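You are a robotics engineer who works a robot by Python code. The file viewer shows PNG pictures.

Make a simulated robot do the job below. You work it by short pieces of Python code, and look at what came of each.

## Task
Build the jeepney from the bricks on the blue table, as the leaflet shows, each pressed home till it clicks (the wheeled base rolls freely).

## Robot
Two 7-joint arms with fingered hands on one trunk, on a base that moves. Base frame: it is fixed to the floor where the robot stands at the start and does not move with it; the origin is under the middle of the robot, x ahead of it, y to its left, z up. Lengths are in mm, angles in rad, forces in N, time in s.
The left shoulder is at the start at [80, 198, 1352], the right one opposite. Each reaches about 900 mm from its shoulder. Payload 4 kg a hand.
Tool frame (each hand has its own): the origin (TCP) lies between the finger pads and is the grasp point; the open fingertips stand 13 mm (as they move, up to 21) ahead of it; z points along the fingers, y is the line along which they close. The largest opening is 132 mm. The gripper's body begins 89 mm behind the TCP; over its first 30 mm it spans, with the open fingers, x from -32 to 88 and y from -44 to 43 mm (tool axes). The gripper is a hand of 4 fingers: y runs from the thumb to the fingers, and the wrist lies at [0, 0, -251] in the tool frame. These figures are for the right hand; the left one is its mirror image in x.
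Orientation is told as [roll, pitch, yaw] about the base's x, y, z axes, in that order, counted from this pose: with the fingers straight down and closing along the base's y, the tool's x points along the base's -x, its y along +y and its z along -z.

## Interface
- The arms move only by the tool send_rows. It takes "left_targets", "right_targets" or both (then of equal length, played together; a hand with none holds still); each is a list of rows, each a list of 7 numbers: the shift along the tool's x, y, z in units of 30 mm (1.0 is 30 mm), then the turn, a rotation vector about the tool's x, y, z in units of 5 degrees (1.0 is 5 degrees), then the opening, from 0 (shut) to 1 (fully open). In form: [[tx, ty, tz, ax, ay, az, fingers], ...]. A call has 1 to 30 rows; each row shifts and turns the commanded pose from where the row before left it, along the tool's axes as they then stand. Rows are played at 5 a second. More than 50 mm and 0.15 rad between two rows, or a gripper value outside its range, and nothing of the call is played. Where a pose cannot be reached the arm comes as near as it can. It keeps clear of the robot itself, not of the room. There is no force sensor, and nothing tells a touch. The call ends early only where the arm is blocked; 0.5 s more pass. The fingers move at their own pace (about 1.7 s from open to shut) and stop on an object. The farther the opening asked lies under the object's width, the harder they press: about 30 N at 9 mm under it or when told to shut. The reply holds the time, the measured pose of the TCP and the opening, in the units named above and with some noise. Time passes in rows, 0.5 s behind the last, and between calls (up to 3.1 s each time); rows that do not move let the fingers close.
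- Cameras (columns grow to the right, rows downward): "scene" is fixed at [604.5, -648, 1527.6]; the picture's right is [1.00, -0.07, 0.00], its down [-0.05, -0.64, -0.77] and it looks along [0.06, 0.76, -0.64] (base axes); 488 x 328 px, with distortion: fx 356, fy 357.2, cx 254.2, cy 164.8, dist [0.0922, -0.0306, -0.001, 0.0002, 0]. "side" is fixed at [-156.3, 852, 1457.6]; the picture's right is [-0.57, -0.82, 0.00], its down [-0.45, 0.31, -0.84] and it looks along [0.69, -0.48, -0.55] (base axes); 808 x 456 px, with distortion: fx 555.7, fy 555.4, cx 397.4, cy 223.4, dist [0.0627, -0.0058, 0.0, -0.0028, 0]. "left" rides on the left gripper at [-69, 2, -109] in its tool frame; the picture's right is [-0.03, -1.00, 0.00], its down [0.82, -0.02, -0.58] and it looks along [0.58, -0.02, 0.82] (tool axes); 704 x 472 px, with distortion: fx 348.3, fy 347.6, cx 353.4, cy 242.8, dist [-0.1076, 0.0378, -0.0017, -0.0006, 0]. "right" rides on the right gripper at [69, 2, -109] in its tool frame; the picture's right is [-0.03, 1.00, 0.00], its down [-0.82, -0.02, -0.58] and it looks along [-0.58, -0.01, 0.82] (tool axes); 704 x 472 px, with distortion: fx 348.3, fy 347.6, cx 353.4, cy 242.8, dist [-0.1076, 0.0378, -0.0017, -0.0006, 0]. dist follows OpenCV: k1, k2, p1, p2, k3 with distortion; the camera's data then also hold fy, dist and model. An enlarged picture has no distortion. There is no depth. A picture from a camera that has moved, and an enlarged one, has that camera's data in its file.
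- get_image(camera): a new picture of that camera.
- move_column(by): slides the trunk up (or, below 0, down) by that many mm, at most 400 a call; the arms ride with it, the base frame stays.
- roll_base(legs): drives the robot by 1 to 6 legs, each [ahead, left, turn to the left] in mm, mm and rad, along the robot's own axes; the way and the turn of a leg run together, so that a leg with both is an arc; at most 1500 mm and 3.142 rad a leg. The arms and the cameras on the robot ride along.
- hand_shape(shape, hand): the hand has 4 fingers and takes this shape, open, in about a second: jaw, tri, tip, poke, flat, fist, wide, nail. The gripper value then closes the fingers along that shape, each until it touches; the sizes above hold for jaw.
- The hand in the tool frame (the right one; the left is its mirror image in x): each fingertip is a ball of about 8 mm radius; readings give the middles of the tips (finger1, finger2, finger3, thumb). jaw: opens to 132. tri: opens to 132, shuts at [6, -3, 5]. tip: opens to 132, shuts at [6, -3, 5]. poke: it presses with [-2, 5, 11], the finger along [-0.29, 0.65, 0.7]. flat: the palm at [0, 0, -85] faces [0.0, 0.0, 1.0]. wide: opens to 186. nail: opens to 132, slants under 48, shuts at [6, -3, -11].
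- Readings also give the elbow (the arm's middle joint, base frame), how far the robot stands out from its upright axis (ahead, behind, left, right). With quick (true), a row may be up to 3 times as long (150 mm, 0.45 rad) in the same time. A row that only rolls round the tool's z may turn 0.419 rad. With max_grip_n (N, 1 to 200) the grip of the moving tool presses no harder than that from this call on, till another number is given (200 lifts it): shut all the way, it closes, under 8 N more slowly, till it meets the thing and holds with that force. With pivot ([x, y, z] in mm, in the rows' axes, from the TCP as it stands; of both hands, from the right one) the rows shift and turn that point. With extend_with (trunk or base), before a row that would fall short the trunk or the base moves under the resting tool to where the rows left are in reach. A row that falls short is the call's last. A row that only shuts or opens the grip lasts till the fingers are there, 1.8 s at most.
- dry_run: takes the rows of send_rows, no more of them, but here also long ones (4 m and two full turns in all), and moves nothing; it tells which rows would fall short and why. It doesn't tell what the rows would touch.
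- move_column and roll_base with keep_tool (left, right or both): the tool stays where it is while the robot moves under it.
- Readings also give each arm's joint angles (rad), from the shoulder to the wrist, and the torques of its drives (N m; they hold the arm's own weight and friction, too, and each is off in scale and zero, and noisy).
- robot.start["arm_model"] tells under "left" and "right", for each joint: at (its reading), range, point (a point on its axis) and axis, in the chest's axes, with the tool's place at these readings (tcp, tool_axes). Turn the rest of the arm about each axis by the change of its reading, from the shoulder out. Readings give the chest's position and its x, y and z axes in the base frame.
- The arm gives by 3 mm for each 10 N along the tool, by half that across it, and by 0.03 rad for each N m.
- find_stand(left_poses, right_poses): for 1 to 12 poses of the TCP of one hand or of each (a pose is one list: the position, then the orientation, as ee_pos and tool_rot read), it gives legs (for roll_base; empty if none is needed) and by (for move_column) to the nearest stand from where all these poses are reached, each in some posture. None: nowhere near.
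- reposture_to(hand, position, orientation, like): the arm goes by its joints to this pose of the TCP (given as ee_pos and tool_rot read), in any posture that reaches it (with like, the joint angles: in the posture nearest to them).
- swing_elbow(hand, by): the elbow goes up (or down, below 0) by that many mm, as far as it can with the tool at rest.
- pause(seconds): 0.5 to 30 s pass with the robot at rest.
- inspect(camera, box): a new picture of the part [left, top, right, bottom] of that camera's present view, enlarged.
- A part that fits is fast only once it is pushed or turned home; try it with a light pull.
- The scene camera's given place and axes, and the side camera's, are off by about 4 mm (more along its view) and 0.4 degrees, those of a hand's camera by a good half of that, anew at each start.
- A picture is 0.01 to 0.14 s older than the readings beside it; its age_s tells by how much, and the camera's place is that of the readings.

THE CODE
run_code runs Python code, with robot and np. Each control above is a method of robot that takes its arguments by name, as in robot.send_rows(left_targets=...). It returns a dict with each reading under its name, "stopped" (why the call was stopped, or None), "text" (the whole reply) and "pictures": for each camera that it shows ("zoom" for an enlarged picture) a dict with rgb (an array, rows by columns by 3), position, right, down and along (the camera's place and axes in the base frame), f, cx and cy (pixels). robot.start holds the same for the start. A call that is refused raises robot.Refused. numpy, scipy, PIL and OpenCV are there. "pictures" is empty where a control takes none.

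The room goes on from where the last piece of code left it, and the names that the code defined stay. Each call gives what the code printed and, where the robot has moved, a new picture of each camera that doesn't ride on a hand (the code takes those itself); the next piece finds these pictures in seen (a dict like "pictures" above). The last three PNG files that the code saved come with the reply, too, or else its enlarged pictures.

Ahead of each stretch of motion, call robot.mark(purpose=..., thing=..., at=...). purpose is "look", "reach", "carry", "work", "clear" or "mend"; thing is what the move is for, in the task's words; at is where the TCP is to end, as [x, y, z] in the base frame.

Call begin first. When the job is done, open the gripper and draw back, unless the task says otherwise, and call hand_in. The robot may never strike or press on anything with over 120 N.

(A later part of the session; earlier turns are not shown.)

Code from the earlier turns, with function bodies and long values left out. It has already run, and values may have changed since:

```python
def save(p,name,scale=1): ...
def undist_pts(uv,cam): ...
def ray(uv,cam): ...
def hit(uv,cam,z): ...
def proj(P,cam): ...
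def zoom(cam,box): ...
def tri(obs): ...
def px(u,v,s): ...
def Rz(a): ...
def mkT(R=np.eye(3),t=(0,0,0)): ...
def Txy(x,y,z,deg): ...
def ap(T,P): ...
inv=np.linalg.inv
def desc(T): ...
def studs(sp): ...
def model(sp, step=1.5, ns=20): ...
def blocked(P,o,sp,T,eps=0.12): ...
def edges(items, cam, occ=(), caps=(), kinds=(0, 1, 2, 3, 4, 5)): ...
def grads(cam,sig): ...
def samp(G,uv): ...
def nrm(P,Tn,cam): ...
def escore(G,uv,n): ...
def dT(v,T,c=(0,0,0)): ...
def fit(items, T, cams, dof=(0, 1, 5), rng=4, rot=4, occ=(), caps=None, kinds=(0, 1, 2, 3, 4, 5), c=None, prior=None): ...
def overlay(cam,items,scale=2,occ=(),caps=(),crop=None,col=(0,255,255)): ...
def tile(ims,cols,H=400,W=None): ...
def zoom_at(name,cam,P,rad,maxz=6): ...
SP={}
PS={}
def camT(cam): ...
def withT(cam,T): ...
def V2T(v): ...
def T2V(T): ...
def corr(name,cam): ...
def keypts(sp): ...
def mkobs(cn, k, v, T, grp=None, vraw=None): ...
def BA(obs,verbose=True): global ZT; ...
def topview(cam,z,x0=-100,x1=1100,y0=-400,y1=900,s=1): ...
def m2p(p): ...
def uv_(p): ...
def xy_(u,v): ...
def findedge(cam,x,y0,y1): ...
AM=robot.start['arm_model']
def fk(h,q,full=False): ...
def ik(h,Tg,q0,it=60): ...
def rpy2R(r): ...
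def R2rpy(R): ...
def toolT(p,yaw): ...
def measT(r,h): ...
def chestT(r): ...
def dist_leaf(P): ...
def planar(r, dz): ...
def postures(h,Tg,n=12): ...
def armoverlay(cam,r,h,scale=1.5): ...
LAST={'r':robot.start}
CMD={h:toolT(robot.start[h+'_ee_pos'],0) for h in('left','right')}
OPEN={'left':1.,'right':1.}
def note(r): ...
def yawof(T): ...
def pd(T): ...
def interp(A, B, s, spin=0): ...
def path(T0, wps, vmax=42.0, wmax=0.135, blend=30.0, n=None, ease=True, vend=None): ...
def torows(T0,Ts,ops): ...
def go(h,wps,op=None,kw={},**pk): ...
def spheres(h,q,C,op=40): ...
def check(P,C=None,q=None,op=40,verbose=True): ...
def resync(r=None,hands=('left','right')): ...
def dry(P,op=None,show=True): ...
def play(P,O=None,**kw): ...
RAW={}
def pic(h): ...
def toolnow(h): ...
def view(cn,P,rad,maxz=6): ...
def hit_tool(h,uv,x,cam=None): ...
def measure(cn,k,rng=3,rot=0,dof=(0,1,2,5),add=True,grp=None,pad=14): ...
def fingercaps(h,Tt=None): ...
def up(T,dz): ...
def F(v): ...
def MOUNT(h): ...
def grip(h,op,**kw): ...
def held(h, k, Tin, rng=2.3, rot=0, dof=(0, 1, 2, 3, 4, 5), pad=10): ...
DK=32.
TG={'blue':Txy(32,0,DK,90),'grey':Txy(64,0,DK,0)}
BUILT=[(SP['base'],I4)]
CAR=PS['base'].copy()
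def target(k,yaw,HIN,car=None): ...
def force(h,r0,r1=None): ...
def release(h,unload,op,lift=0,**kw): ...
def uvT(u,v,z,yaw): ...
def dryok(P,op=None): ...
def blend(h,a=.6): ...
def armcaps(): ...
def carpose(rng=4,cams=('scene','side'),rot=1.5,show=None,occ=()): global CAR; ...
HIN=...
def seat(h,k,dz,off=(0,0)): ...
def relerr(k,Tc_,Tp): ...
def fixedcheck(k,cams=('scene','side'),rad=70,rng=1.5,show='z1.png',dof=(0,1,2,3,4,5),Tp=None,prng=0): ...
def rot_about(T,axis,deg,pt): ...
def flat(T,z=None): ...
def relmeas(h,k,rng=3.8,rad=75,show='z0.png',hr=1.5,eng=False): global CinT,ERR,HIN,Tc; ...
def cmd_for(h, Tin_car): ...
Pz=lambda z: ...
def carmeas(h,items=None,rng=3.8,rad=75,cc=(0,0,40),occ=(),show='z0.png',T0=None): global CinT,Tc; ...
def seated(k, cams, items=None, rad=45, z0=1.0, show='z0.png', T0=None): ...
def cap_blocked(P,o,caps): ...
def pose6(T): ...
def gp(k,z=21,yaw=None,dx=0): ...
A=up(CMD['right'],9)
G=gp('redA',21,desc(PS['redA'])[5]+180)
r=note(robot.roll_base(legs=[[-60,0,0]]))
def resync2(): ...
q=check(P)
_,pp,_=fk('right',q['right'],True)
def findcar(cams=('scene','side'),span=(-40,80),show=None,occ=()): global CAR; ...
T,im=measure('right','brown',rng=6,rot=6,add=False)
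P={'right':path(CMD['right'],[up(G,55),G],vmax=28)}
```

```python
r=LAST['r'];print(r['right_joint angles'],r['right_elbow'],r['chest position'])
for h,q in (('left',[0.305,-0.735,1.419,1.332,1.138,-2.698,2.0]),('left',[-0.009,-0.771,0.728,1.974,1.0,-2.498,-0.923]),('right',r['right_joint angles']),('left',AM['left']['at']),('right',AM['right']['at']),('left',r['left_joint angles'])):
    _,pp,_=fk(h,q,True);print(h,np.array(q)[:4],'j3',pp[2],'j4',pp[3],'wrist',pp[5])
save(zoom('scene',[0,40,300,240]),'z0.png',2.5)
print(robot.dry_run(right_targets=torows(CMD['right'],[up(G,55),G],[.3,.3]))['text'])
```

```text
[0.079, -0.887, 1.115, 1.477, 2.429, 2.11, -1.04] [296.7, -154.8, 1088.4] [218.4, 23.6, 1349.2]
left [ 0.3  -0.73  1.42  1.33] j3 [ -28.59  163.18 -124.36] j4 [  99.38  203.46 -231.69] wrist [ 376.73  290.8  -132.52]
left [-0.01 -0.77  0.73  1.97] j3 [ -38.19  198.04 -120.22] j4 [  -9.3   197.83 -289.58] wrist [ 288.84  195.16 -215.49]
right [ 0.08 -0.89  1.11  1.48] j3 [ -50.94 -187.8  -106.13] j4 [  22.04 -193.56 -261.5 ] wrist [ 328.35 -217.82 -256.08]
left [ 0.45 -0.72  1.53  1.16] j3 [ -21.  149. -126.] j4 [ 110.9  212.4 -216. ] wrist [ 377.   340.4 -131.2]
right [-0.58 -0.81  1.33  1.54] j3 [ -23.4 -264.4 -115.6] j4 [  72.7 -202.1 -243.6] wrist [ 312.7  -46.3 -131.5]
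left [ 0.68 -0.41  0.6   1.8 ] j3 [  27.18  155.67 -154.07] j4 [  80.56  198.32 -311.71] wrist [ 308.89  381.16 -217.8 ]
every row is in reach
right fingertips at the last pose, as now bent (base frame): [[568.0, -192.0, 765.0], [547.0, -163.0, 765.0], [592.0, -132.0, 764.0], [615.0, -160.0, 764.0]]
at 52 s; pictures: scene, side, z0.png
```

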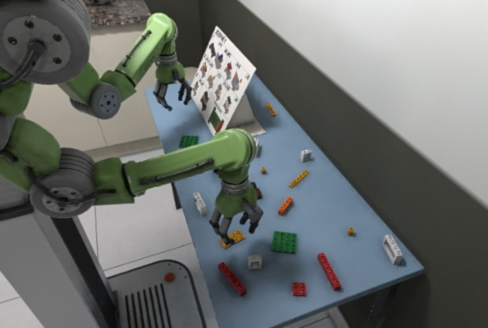

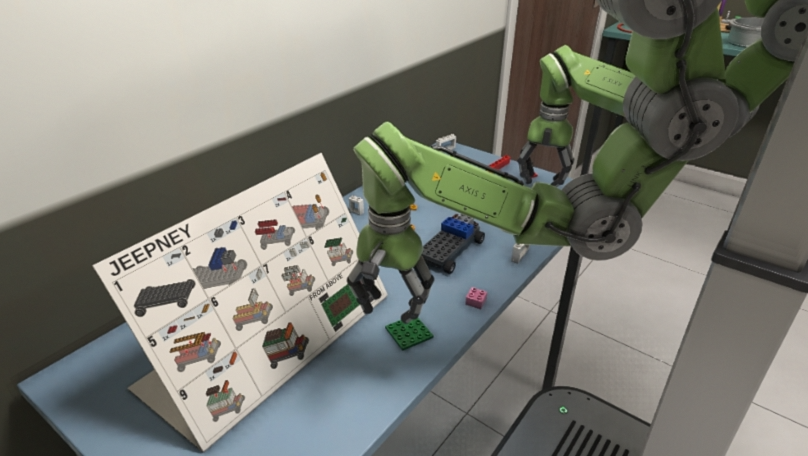

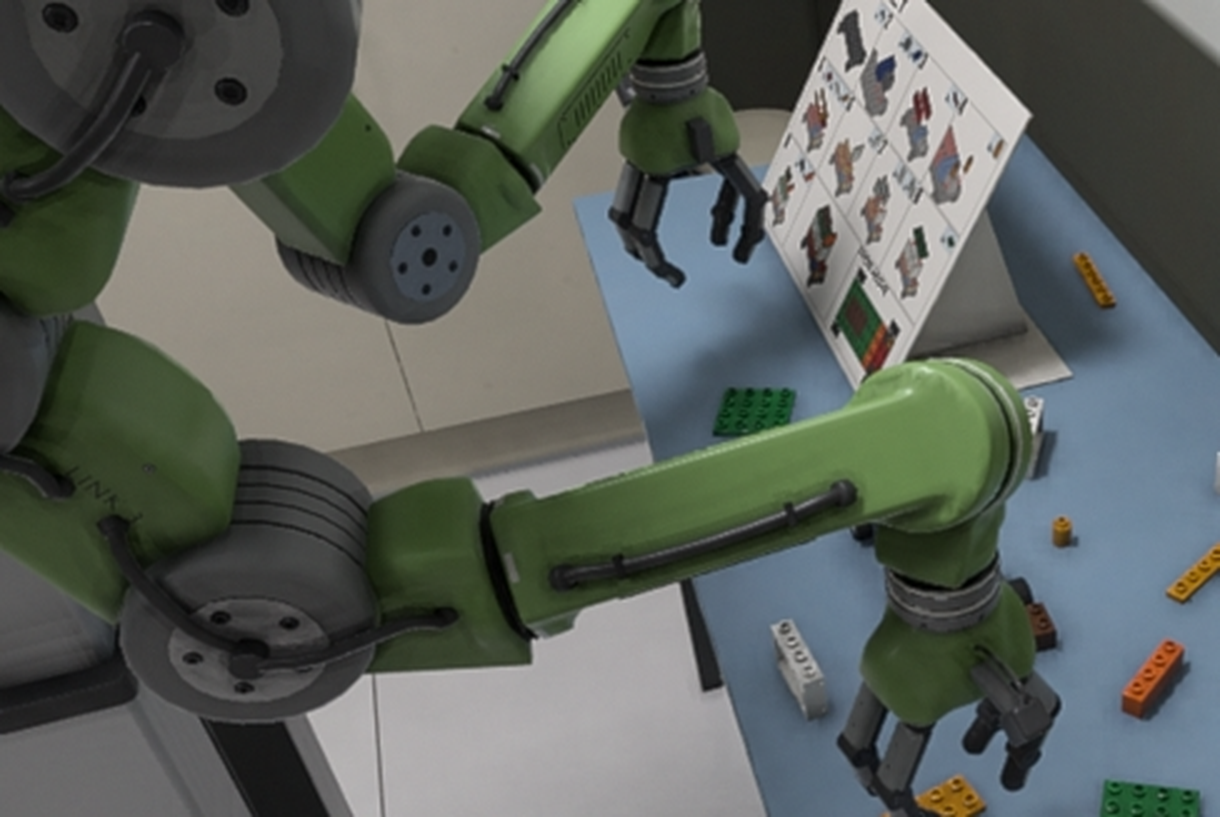

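```python
def family(h,T,C=None,q0=None):
    C=chestT(LAST['r']) if C is None else C;q0=np.array(LAST['r'][h+'_joint angles']) if q0 is None else q0;rg=AM[h]['range'][2][:]
    for j3 in (1.2,.9,.6,.3,0,-.3):
        AM[h]['range'][2]=[j3-.03,j3+.0301];q=q0.copy();q[2]=j3
        q,e=ik(h,inv(C)@T,q,100);_,pp,_=fk(h,q,True)
        if e<1e-3: print('  ',q,'j3',pp[2],'j4',pp[3])
    AM[h]['range'][2]=rg
for T in (CMD['right'],up(G,55),G): print(pd(T));family('right',T)
```

```text
[597.4  -81.1  840.5   -0.06  -0.63 121.41]
   [ 0.08 -0.93  1.2   1.4   2.46  2.06 -1.01] j3 [ -55.58 -187.6  -100.17] j4 [  23.54 -193.75 -252.5 ]
   [ 0.08 -0.75  0.9   1.63  2.36  2.22 -1.1 ] j3 [ -35.61 -189.15 -122.58] j4 [  24.64 -193.82 -283.36]
   [ 0.08 -0.58  0.6   1.83  2.27  2.36 -1.19] j3 [ -12.34 -190.95 -140.83] j4 [  27.72 -194.04 -307.82]
   [ 0.08 -0.41  0.3   2.02  2.19  2.47 -1.27] j3 [  12.85 -192.91 -154.3 ] j4 [  31.12 -194.3  -325.08]
   [ 0.08 -0.24  0.    2.19  2.14  2.53 -1.32] j3 [  38.66 -194.92 -162.96] j4 [  33.45 -194.48 -334.64]
   [ 0.08 -0.09 -0.3   2.34  2.13  2.55 -1.33] j3 [  63.99 -196.89 -167.2 ] j4 [  33.87 -194.51 -336.27]
[ 579.73 -162.6   824.8     0.      0.    124.68]
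   [ 0.4  -1.03  1.2   1.43  2.5   1.95 -1.34] j3 [ -53.29 -141.77  -87.06] j4 [   6.25 -167.09 -246.17]
   [ 0.4  -0.84  0.9   1.65  2.42  2.1  -1.42] j3 [ -36.62 -148.86 -111.57] j4 [   5.23 -166.62 -277.2 ]
   [ 0.4  -0.67  0.6   1.85  2.35  2.23 -1.5 ] j3 [ -16.56 -157.4  -132.05] j4 [   6.48 -167.14 -301.97]
   [ 0.4  -0.49  0.3   2.03  2.28  2.33 -1.56] j3 [   5.63 -166.84 -147.82] j4 [   8.5  -167.98 -319.55]
   [ 0.4  -0.33  0.    2.2   2.24  2.39 -1.6 ] j3 [  28.72 -176.68 -158.78] j4 [  10.03 -168.63 -329.33]
   [ 0.4  -0.18 -0.3   2.36  2.23  2.4  -1.61] j3 [  51.69 -186.47 -165.24] j4 [  10.33 -168.75 -331.  ]
[ 579.73 -162.6   769.8     0.      0.    124.68]
   [ 0.4  -0.99  1.2   1.22  2.62  1.72 -1.22] j3 [ -50.22 -143.07  -92.33] j4 [  14.7  -170.69 -248.93]
   [ 0.4  -0.83  0.9   1.46  2.56  1.85 -1.28] j3 [ -35.12 -149.5  -113.37] j4 [   8.93 -168.2  -278.33]
   [ 0.4  -0.67  0.6   1.67  2.5   1.96 -1.34] j3 [ -16.66 -157.35 -131.96] j4 [   6.26 -167.04 -301.91]
   [ 0.4  -0.5   0.3   1.86  2.46  2.04 -1.38] j3 [   4.19 -166.23 -146.97] j4 [   5.38 -166.65 -318.72]
   [ 0.4  -0.35  0.    2.04  2.43  2.08 -1.41] j3 [  26.42 -175.7  -157.9 ] j4 [   5.26 -166.59 -328.11]
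   [ 0.4  -0.19 -0.3   2.19  2.43  2.09 -1.41] j3 [  49.16 -185.39 -164.73] j4 [   5.26 -166.59 -329.71]
at 52 s; pictures: none, as the robot has not moved
```

```python
r=note(robot.swing_elbow(hand='right',by=-68));print(r['right_joint angles'],r['right_elbow'],r['right_ee_pos'])
CMD['right']=measT(r,'right');blend('right',1.)
P={'right':path(CMD['right'],[up(G,45),G],vmax=22)}
if dry(P):
    r=play(P,{'right':38});print(r['right_joint angles'])
def inhand_guess(h,k,rng=4.5):
    global HIN
    T,im=measure(h,k,rng=rng,add=False);HIN=inv(toolnow(h))@T
    HIN,im=held(h,k,HIN,rng=0,dof=(0,1,2,5));save(im,'z0.png',.8)
inhand_guess('right','redA')
```

```text
[0.079, -0.82, 1.005, 1.569, 2.384, 2.187, -1.084] [299.3, -153.6, 1071.3] [597.2, -81.3, 840.7]
DRY: every row is in reach
STOPPED: stopped in row 2 (right hand): the arm was blocked (arm near the robot's body); the commanded pose is now the measured one
Traceback (most recent call last):
  File "code60", line 5, in <module>
    r=play(P,{'right':38});print(r['right_joint angles'])
  File "code23", line 11, in play
    resync(r,tuple(P));raise RuntimeError('stopped: '+r['stopped']+str({h:pd(measT(r,h)) for h in P}))
                       ^^^^^^^^^^^^^^^^^^^^^^^^^^^^^^^^^^^^^^^^^^^^^^^^^^^^^^^^^^^^^^^^^^^^^^^^^^^^^^^
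RuntimeError: stopped: stopped in row 2 (right hand): the arm was blocked (arm near the robot's body); the commanded pose is now the measured one{'right': array([597.3 , -84.4 , 841.7 ,  -0.11,  -0.57, 121.24])}
at 55 s; pictures: scene, side
```

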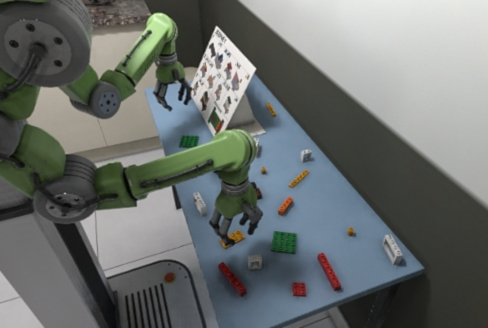

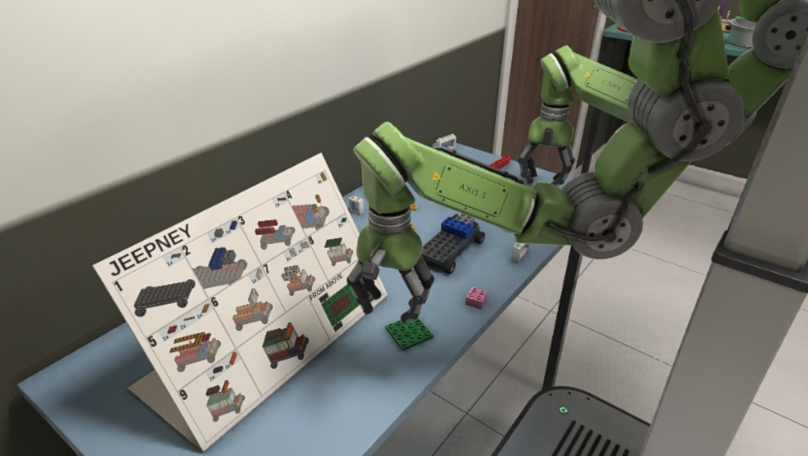

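```python
r=note(robot.roll_base(legs=[[-70,0,0]],keep_tool='right'));print(r['robot x, y, heading'],r['right_joint angles'],r['right_ee_pos'],r['left_ee_pos'])
resync2()
P={'right':path(CMD['right'],[up(G,45),G],vmax=28)}
q=check(P);_,pp,_=fk('right',q['right'],True);print(pp[2],pp[3])
if dry(P):
    r=play(P,{'right':38});print(r['right_joint angles'])
def inhand_guess(h,k,rng=4.5):
    global HIN
    T,im=measure(h,k,rng=rng,add=False);HIN=inv(toolnow(h))@T
    HIN,im=held(h,k,HIN,rng=0,dof=(0,1,2,5));save(im,'z0.png',.8)
inhand_guess('right','redA')
```

```text
[150.4, 1.8, 0.308] [0.07, -0.564, 0.995, 1.342, 2.363, 2.22, -1.094] [595.5, -85.0, 841.9] [328.7, 459.4, 880.5]
{'leaf': 463.74, 'wall': 395.87, 'arms': 198.91, 'ik': 0.0, 'j7': 1.28} {'right': array([ 0.31, -0.57,  0.84,  1.32,  2.51,  1.94, -1.23])}
[  -7.83 -170.71 -141.18] [  68.27 -194.67 -293.28]
DRY: every row is in reach
right at [ 579.9  -163.1   768.4     0.23    0.    124.5 ] err [ 0.17 -0.5  -1.4   0.23  0.   -0.18] w 38.5 t 58.4
[0.309, -0.576, 0.853, 1.292, 2.525, 1.909, -1.218]
right redA [-0.29  2.09  0.01] [-0.39  2.25 -0.35  0.  ] 1.35
redA in hand [-1.74 -1.84 19.43] [ 0.21 -0.06 -0.18] 1.35
at 58 s; pictures: scene, side, z0.png
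```

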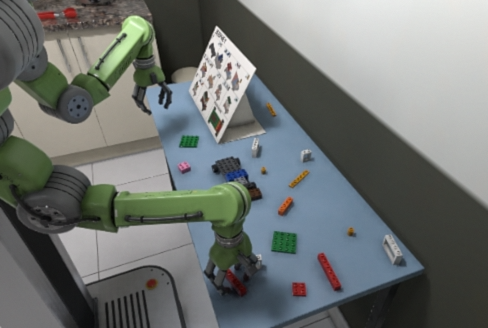

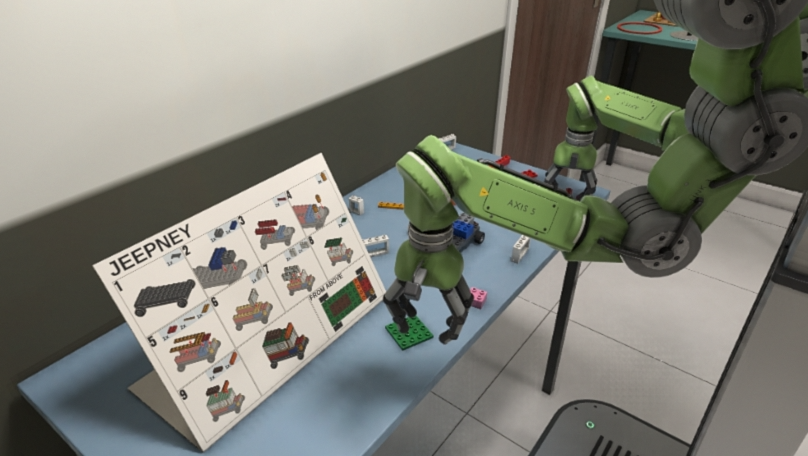

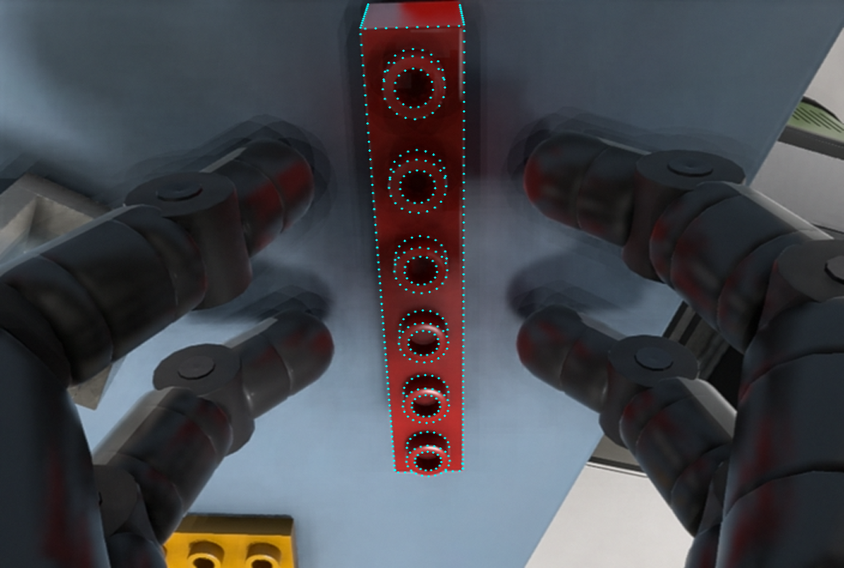

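```python
YB={'right':-1.3,'left':1.1}
def adjust_close(h,k,want,op=0,pre=None,**kw):
    # shift the hand so that the part's bottom centre lies at want (tool axes; y is relative to the centred value), then close
    global HIN
    d=HIN[:3,3]-np.array([want[0],want[1]+YB[h],want[2]]);A=CMD[h]@mkT(t=d);HIN=mkT(t=-d)@HIN
    r=play({h:[A,A]},{h:[pre if pre is not None else OPEN[h]*132,op]},**kw);print(r[h+'_fingertips'])
    HIN,im=held(h,k,HIN);save(im,'z0.png',.8);return r
r=adjust_close('right','redA',(0,0,21.7),pre=30)
```

```text
right at [ 580.7  -160.9   770.6     0.11    0.11  124.5 ] err [ 1.51 -0.04 -1.47  0.11  0.11 -0.18] w 14.6 t 60.1
[[18.0, 12.6, 4.0], [-17.6, 12.9, 2.5], [-19.4, -12.3, 1.9], [18.2, -12.0, 4.8]]
redA in hand [-0.23 -1.12 20.05] [-0.25 -0.34 -0.08] 1.4
at 60 s; pictures: scene, side, z0.png
```

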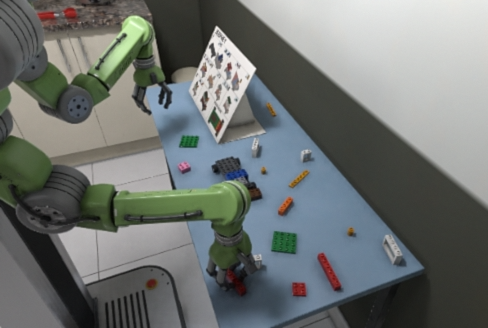

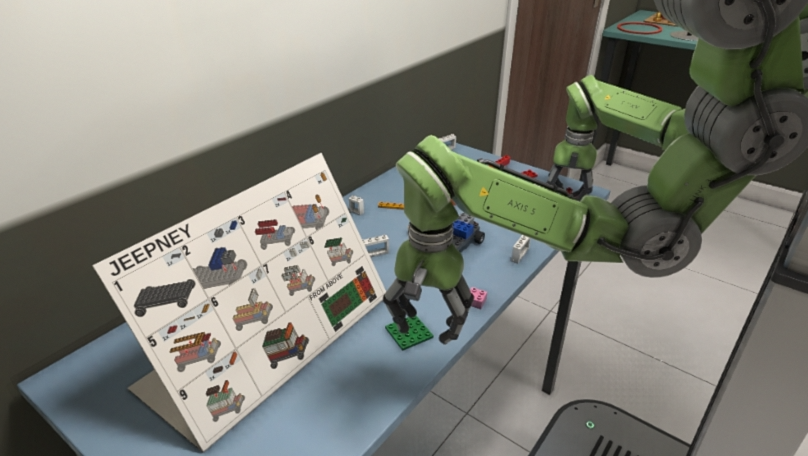

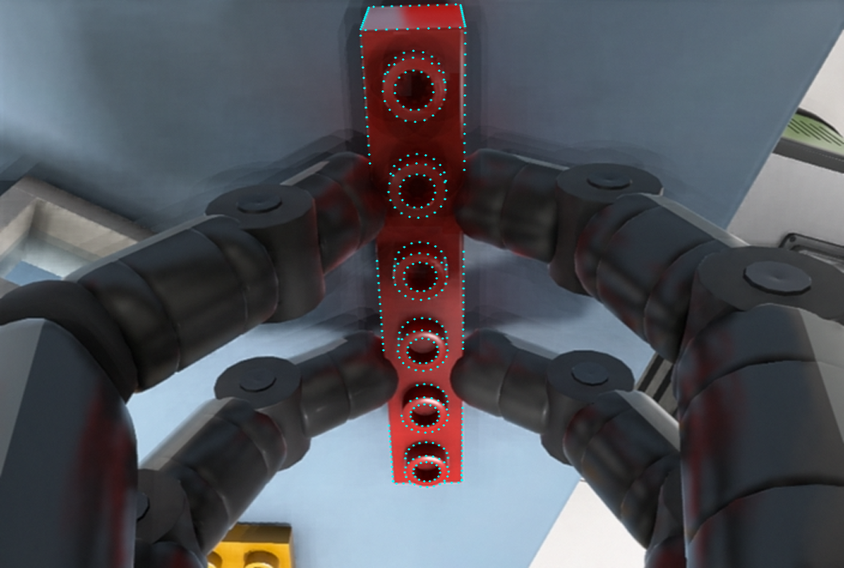

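```python
TG['redA']=Txy(-32,24,DK,0);TG['redB']=Txy(-32,-24,DK,0)
carpose(rng=3)
G=target('redA',110,HIN)
robot.mark(purpose='carry',thing='red 1x6 brick',at=F(G[:3,3]))
fw=chestT(LAST['r'])[:3,0]*[1,1,0]
A=CMD['right'];B=mkT(t=-130*fw)@up(G,50)
P={'right':path(A,[mkT(t=fw*12)@up(A,70),uvT(105,230,852,116),B],vmax=36)}
check(P,op=16)
if dry(P):
    r=play(P)
    r=note(robot.roll_base(legs=[[130,0,0]]));print(r['robot x, y, heading'],r['right_joint angles']);resync2()
    HIN,im=held('right','redA',HIN);G=target('redA',110,HIN)
    r=go('right',[mkT(t=-1.5*CAR[:3,0])@up(G,27)]);R_free=r
    relmeas('right','redA')
```

```text
car [591.73 198.46 -69.43] moved [-0.27  0.08  0.06] 1.48
{'leaf': 194.92, 'wall': 385.84, 'arms': 173.48, 'ik': 0.01, 'j7': 1.31} {'right': array([-0.78, -0.16,  0.79,  1.17,  2.32,  2.26, -0.09])}
DRY: every row is in reach
right at [476.7  196.9  849.    -0.46   0.4  110.81] err [-1.26 -0.07 -1.91 -0.21  0.06  0.32] w 14.7 t 63.4
[270.1, 39.8, 0.307] [-0.78, -0.15, 0.763, 1.185, 2.32, 2.257, -0.08]
redA in hand [-0.1  -1.27 20.07] [-0.13 -0.29  0.07] 1.34
right at [600.5  238.5  826.1   -0.11   0.17 110.87] err [-0.7   0.71 -1.83  0.02 -0.11  0.23] w 14.6 t 66.1
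redA in hand [-0.01 -1.3  19.96] [-0.05 -0.15  0.1 ] 1.35
car moved [-1.61  0.91  1.11  0.12] 1.38 tilt6 [ 0.05 -0.06] 
part vs seat (car axes) [-2.04 -1.63 25.88  0.11 -0.01  0.04] 
       (6dof)           [-2.03 -1.63 25.8   0.06  0.05  0.03] 1.38
at 66 s; pictures: scene, side, z0.png
```

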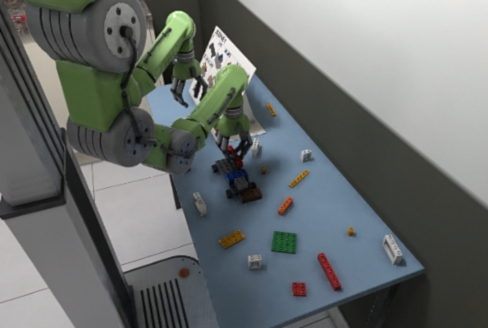

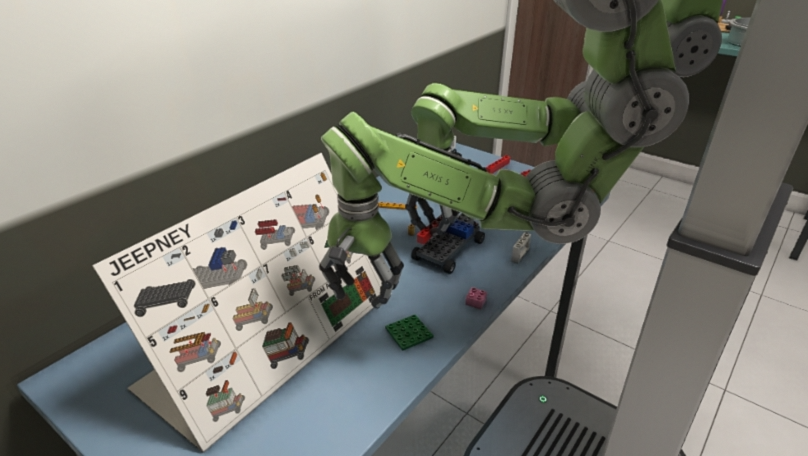

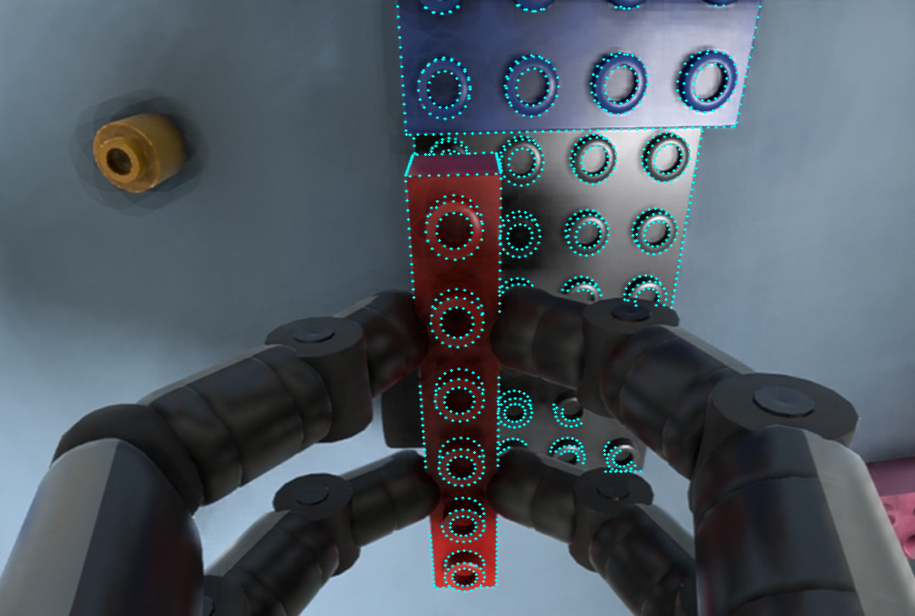

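```python
r=play({'right':[seat('right','redA',z,(x,0)) for z,x in((22,-1.8),(16,-1.8),(10,-1.3),(6.5,-1.))]});R_free=r
relmeas('right','redA')
```

```text
right at [600.3  238.   809.3   -0.11   0.06 110.87] err [-2.83  0.64  0.7  -0.06 -0.26  0.26] w 14.6 t 67.3
redA in hand [-0.14 -1.29 20.11] [-0.05 -0.28  0.07] 1.32
car moved [-0.55  1.12  0.8  -0.07] 1.33 tilt6 [0.1  0.01] 
part vs seat (car axes) [-0.89 -0.67  7.27  0.15  0.13  0.19] 
       (6dof)           [-0.88 -0.66  7.24  0.05  0.12  0.2 ] 1.33
at 67 s; pictures: scene, side, z0.png
```

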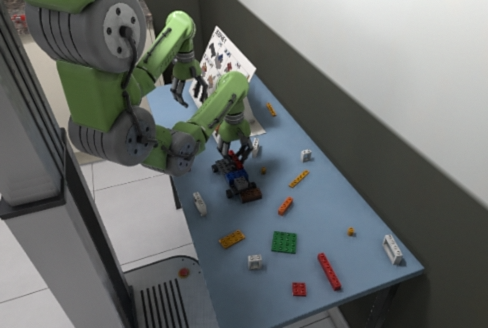

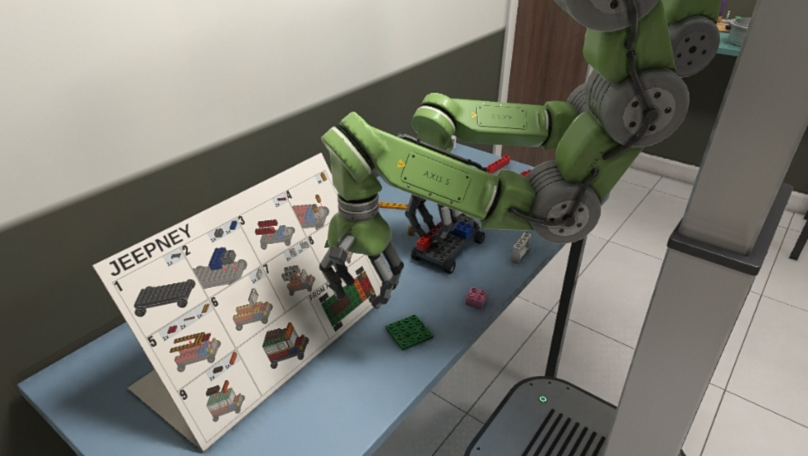

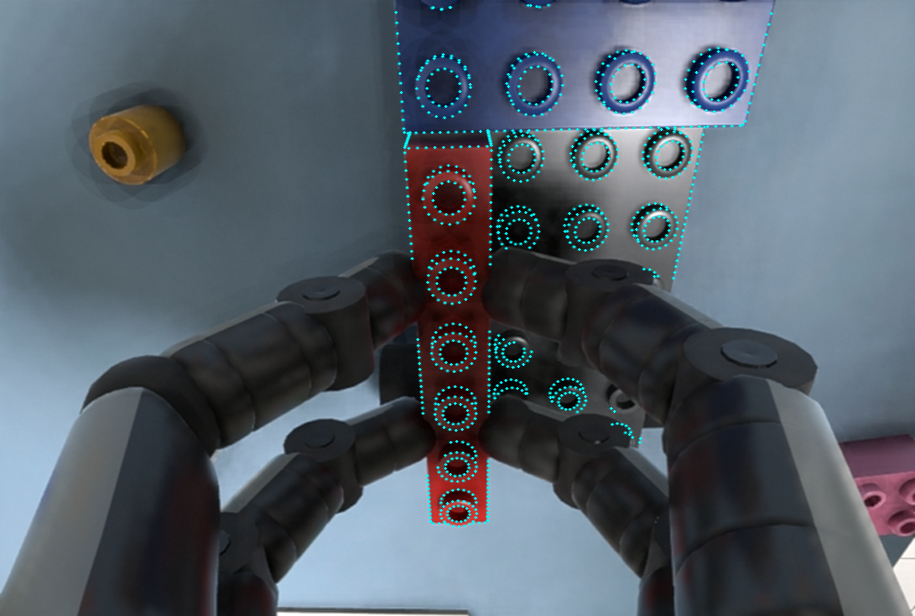

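```python
def engage(h,k,off=(0,0),zs=(6,4.5,2.5,.5),**kw):
    robot.mark(purpose='work',thing=NAME[k],at=F(seat(h,k,0)[:3,3]))
    r=play({h:[seat(h,k,z,off) for z in zs]});relmeas(h,k,**kw);print('F',force(h,R_free));return r
def press(h,k,d,**kw):
    A=CMD[h];n=max(2,int(np.ceil(d/2.6)));r=play({h:[up(A,-z) for z in np.linspace(0,d,n+1)[1:]]})
    relmeas(h,k,eng=True,**kw);print('F',force(h,R_free),r[h+'_fingertips']);return r
NAME={'redA':'red 1x6 brick','redB':'red 1x6 brick','lampA':'round headlight brick','lampB':'round headlight brick','r22':'red 2x2 plate','y24':'yellow 2x4 plate','y6a':'yellow 1x6 plate','y6b':'yellow 1x6 plate',
'w4a':'1x4 window','w4b':'1x4 window','w4c':'1x4 window','w2a':'1x2 window','w2b':'1x2 window','greenA':'green 4x4 roof plate','greenB':'green 4x4 roof plate','brown':'brown 2x4 brick','orange':'orange 1x4 brick'}
r=engage('right','redA',(-.15,.1))
if np.abs(ERR[:2]).max()<.45 and ERR[2]<3.7: r=press('right','redA',10)
```

```text
right at [602.9  238.8  804.5   -0.06   0.29 110.41] err [-1.21  1.83  2.65 -0.09 -0.16 -0.  ] w 14.6 t 68.4
redA in hand [-0.07 -1.16 19.71] [-0.34 -0.24  0.14] 1.31
car moved [-1.59  1.67  0.02 -0.2 ] 1.3 tilt6 [0.12 0.22] 
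part vs seat (car axes) [ 0.05  0.14  3.44 -0.26  0.01 -0.1 ] 
       (6dof)           [ 0.11  0.18  3.45 -0.37 -0.21 -0.07] 1.31
F [  6.82   5.85 -15.17]
right at [603.4  239.5  800.    -0.23   0.06 110.52] err [-0.71  2.53  8.15 -0.27 -0.39  0.11] w 14.9 t 69.5
redA in hand [-0.21 -0.8  19.3 ] [-0.89 -0.28  0.11] 1.29
car moved [-2.02  1.29  0.05 -0.09] 1.28 tilt6 [0.2  0.19] 
part vs seat (car axes) [-0.13 -0.08  0.07 -0.45  0.17 -0.08] 
       (6dof)           [-0.01 -0.    0.07 -0.65 -0.02 -0.11] 1.29
F [  7.68   6.77 -27.73] [[18.0, 12.6, 4.0], [-17.6, 12.9, 2.5], [-19.4, -12.3, 1.9], [18.3, -11.1, 4.5]]
at 70 s; pictures: scene, side, z0.png
```

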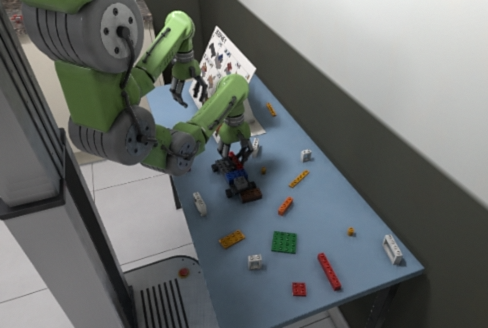

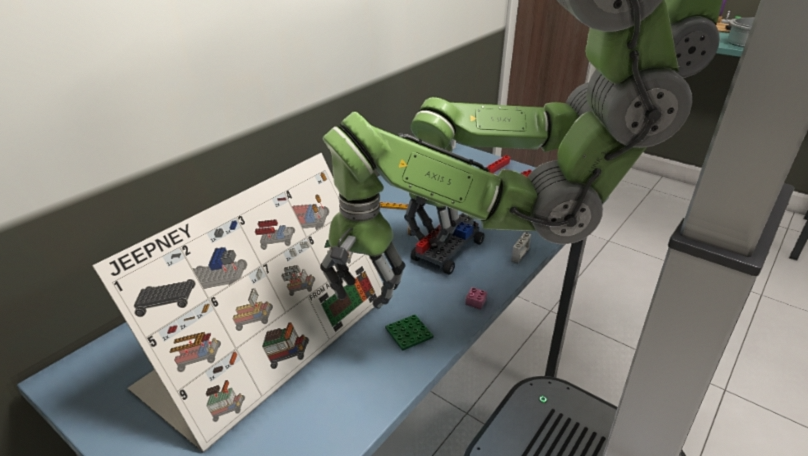

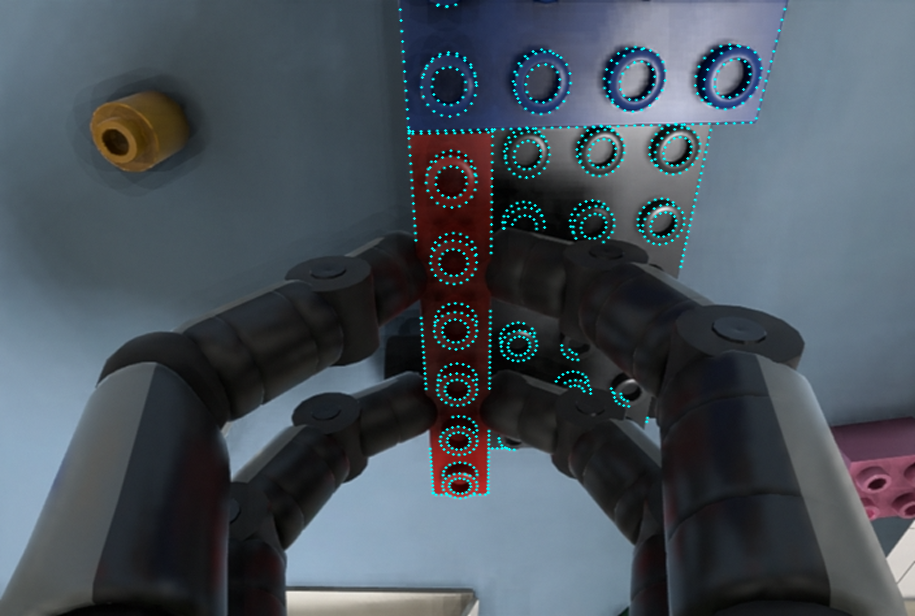

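```python
def letgo_rows(h,unload,op,lift=45):
    A=up(CMD[h],unload);o0=OPEN[h]*132
    Ts=[up(CMD[h],unload*.4),up(CMD[h],unload*.75),A,A,A,A,A,up(A,5),up(A,16)];ops=[o0]*4+[op]*5
    return Ts,ops,up(A,16),up(A,lift)
def leave_to(h,k,unload,op,wps,op2,nxt,lift=55,vmax=40,built=True):
    if built and not any(b[1] is TG[k] for b in BUILT): BUILT.append((SP[k],TG[k]))
    Ts,ops,A,B=letgo_rows(h,unload,op,lift);rest=path(A,[B]+wps,vmax=vmax)
    q=check({h:rest});_,pp,_=fk(h,q[h],True);print('j3',pp[2],'j4',pp[3])
    if not dry({h:Ts+rest}): raise RuntimeError('dry')
    robot.mark(purpose='clear',thing=NAME[k],at=F(B[:3,3]))
    play({h:Ts},{h:ops})
    robot.mark(purpose=nxt[0],thing=nxt[1],at=F(wps[-1][:3,3]))
    return play({h:rest},{h:[op,op,op2]})
G=gp('redB',22.5,desc(PS['redB'])[5]+180)
r=leave_to('right','redA',8.5,27,[up(G,70),G],38,('reach',NAME['redB']))
findcar(span=(-24,24));blend('right')
inhand_guess('right','redB')
```

```text
{'leaf': 139.69, 'wall': 199.71, 'arms': 177.8, 'ik': 0.01, 'j7': 1.03} {'right': array([ 0.39, -0.08,  0.65,  0.99,  2.53,  1.9 , -0.92])}
j3 [  66.93 -193.14 -167.36] j4 [ 179.06 -239.24 -289.02]
DRY: every row is in reach
right at [604.7  237.7  817.     0.06   0.4  110.47] err [ 0.59  0.73  0.65  0.02 -0.04  0.05] w 26.8 t 72.7
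right at [ 817.3  -158.    770.6    -0.     -0.34  103.02] err [-0.58  0.15 -0.7  -0.   -0.34  0.24] w 38.0 t 76.3
[[  1.3    0.     0.  ]
 [  1.14  16.     0.  ]
 [  0.99 -16.     0.  ]]
car [591.77 198.53 -69.57] moved [-0.05  0.06 -0.13] 1.41
right redB [-0.08  1.73  0.1 ] [-0.09  1.74 -0.02  0.09] 1.39
redB in hand [-1.17 -1.02 22.18] [-0.13  0.31  0.27] 1.43
at 76 s; pictures: scene, side, z0.png
```

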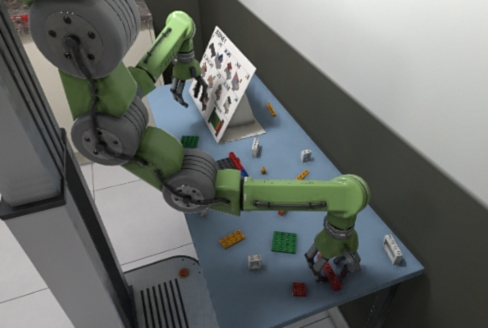

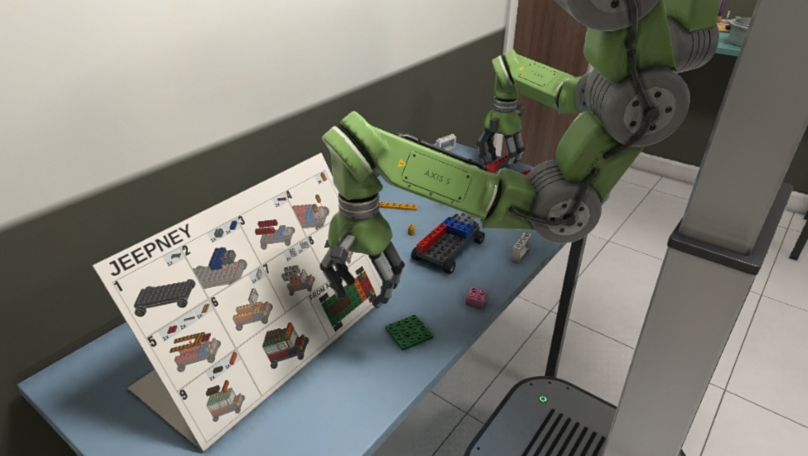

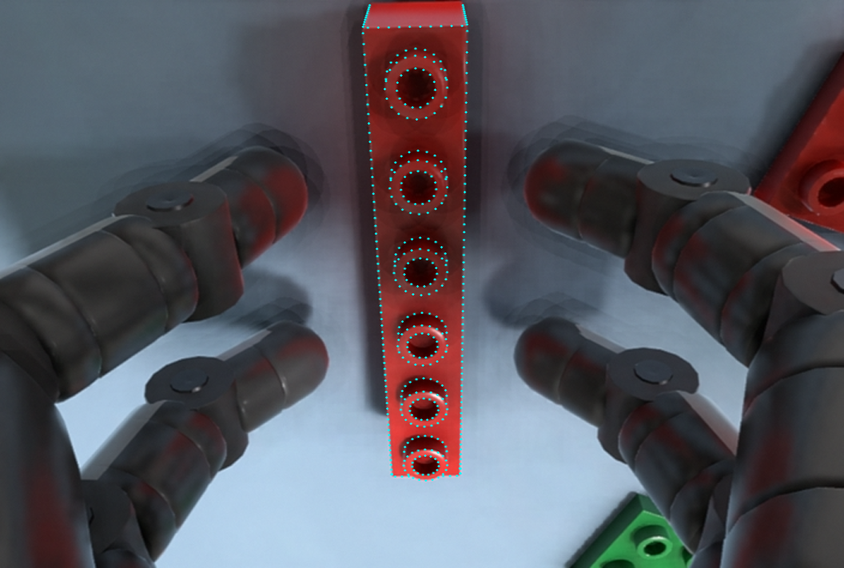

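```python
r=adjust_close('right','redB',(0,0,21.7),pre=30)
def carry(h,k,yaw,hz=10,off=(0,0),lift=85,via=(),hi=60,vmax=40,op=16):
    global R_free
    G=target(k,yaw,HIN);robot.mark(purpose='carry',thing=NAME[k],at=F(G[:3,3]))
    G=mkT(t=off[0]*CAR[:3,0]+off[1]*CAR[:3,1])@G
    A=CMD[h];P={h:path(A,[up(A,lift)]+list(via)+[up(G,hi),up(G,hz)],vmax=vmax)}
    check(P,op=op)
    if not dry(P): raise RuntimeError('dry')
    R_free=play(P);relmeas(h,k,hr=2.3)
def refine(h,k,z=6,off=(0,0),**kw):
    global R_free
    R_free=play({h:[seat(h,k,(z+ERR[2])/2,off),seat(h,k,z,off)]});relmeas(h,k,**kw)
carry('right','redB',110,hz=11,off=(-3.5,0))
```

```text
right at [ 818.9  -155.8   771.     -0.11   -0.34  103.02] err [ 1.96  1.18  0.48 -0.04 -0.16  0.04] w 12.2 t 78.4
[[18.1, 13.6, 4.0], [-18.3, 12.3, 4.2], [-17.5, -11.9, 3.8], [19.3, -12.1, 3.6]]
redB in hand [-0.43 -1.35 19.98] [1.23 0.26 0.1 ] 1.44
{'leaf': 148.7, 'wall': 200.66, 'arms': 149.14, 'ik': 0.01, 'j7': 1.08} {'right': array([-0.85, -0.19,  0.63,  1.3 ,  2.4 ,  2.18,  0.04])}
DRY: every row is in reach
right at [558.8  225.3  811.1    1.32  -0.52 109.95] err [ 2.59  2.69 -0.76  0.09 -0.26 -0.58] w 13.1 t 82.6
redB in hand [-0.35 -1.56 19.76] [0.88 0.34 0.27] 1.37
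car moved [-0.44  0.18 -0.33  0.03] 1.07 tilt6 [-0.52 -0.13] 
part vs seat (car axes) [-4.86  1.71  9.23 -0.47  0.04 -0.81] 
       (6dof)           [-4.88  1.76  8.9   0.05  0.17 -0.77] 1.08
at 83 s; pictures: scene, side, z0.png
```

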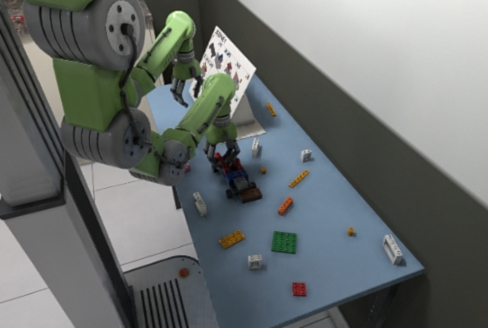

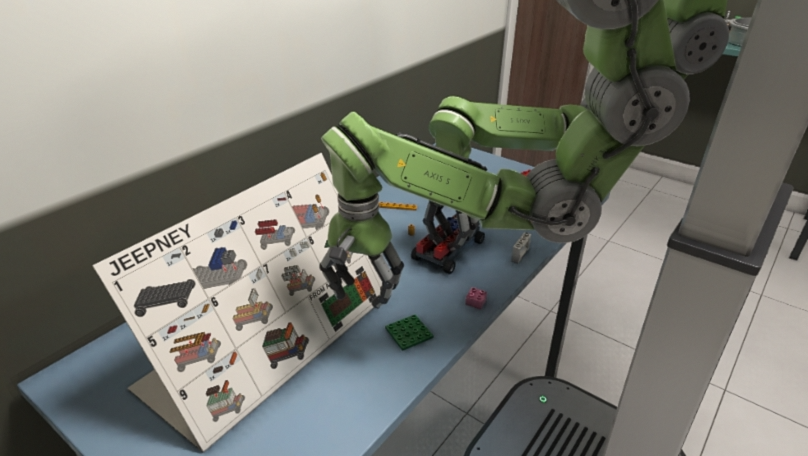

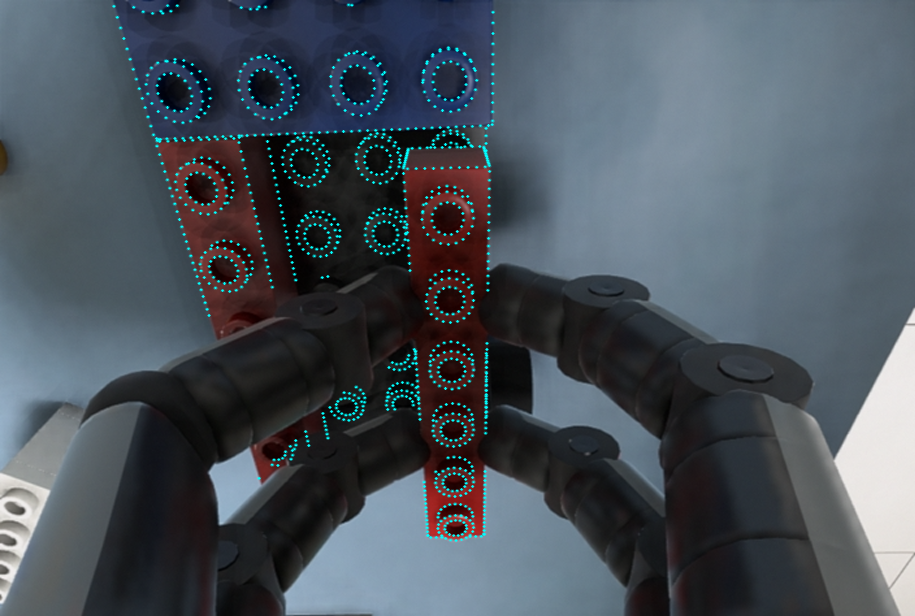

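```python
refine('right','redB',6.2,(-.7,0))
if np.abs(ERR[:2]).max()<1.6:
    r=engage('right','redB',(-.1,0),zs=(5.5,4.3,2.5,.5))
    if np.abs(ERR[:2]).max()<.45 and ERR[2]<3.7: r=press('right','redB',10)
```

```text
right at [557.5  218.4  809.2    1.03  -0.11 111.04] err [ 1.48  0.32  0.15 -0.04  0.03 -0.28] w 13.1 t 83.3
redB in hand [-0.25 -1.57 19.65] [0.9  0.46 0.27] 1.35
car moved [0.18 1.66 1.29 0.16] 1.12 tilt6 [-0.44 -0.06] 
part vs seat (car axes) [ 0.55 -0.95  7.24 -0.05 -0.32  0.18] 
       (6dof)           [ 0.56 -0.94  7.03  0.38 -0.26  0.24] 1.13
right at [558.9  219.8  805.1    1.32  -0.4  111.15] err [2.17 0.86 2.67 0.04 0.03 0.05] w 13.2 t 84.3
redB in hand [-0.92 -1.73 20.2 ] [1.14 0.03 0.29] 1.35
car moved [ 0.83  0.72  0.46 -0.08] 1.11 tilt6 [-0.5  -0.26] 
part vs seat (car axes) [-2.09  0.33  3.35 -0.2   0.38  0.19] 
       (6dof)           [-2.15  0.39  3.15  0.3   0.64  0.27] 1.12
F [  2.31   3.67 -11.62]
at 84 s; pictures: scene, side, z0.png
```

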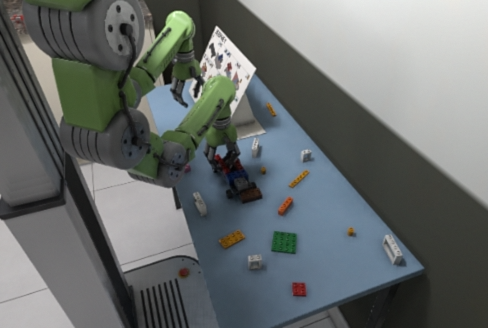

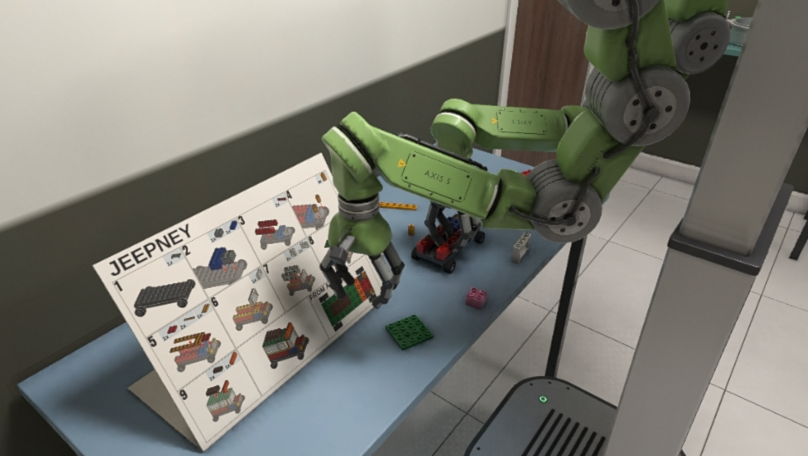

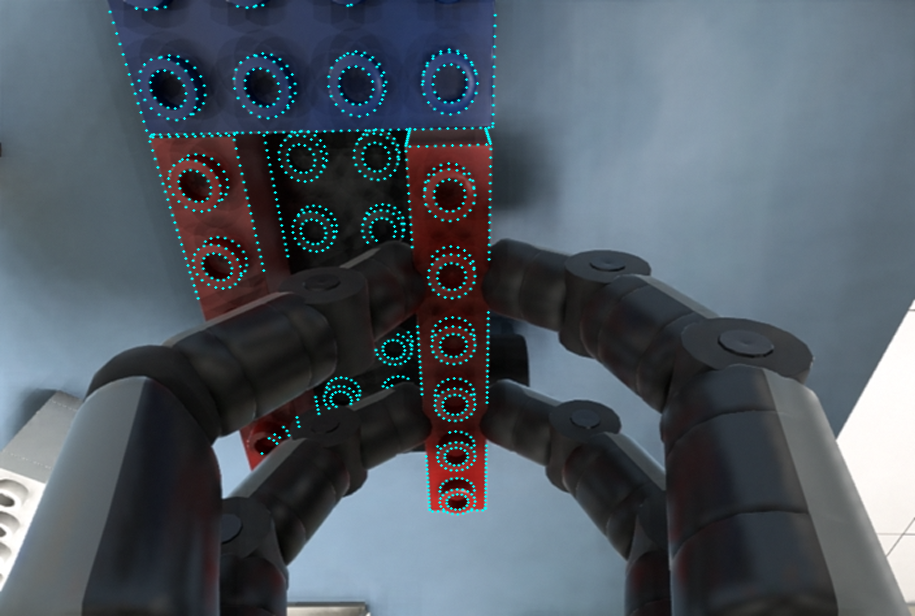

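```python
fixedcheck('redB',cams=('side','scene'),rad=60,prng=2.3)
fixedcheck('redB',cams=('left',),rad=60,rng=4,prng=2.3,dof=(0,1,2),show='z2.png')
save(view('right',ap(CAR,[16,-24,50]),22)[0],'z0.png',1.3)
```

```text
fixed cams: car [ 1.01  0.02 -0.05] 1.19 part vs seat [-1.39  0.04  4.18 -0.42 -0.16  0.3 ] 1.41
fixed cams: car [ 1.02 -1.44  0.02] 1.4 part vs seat [-6.    0.16  6.19  0.1   0.54  0.24] 1.62
at 84 s; pictures: z1.png, z2.png, z0.png
```

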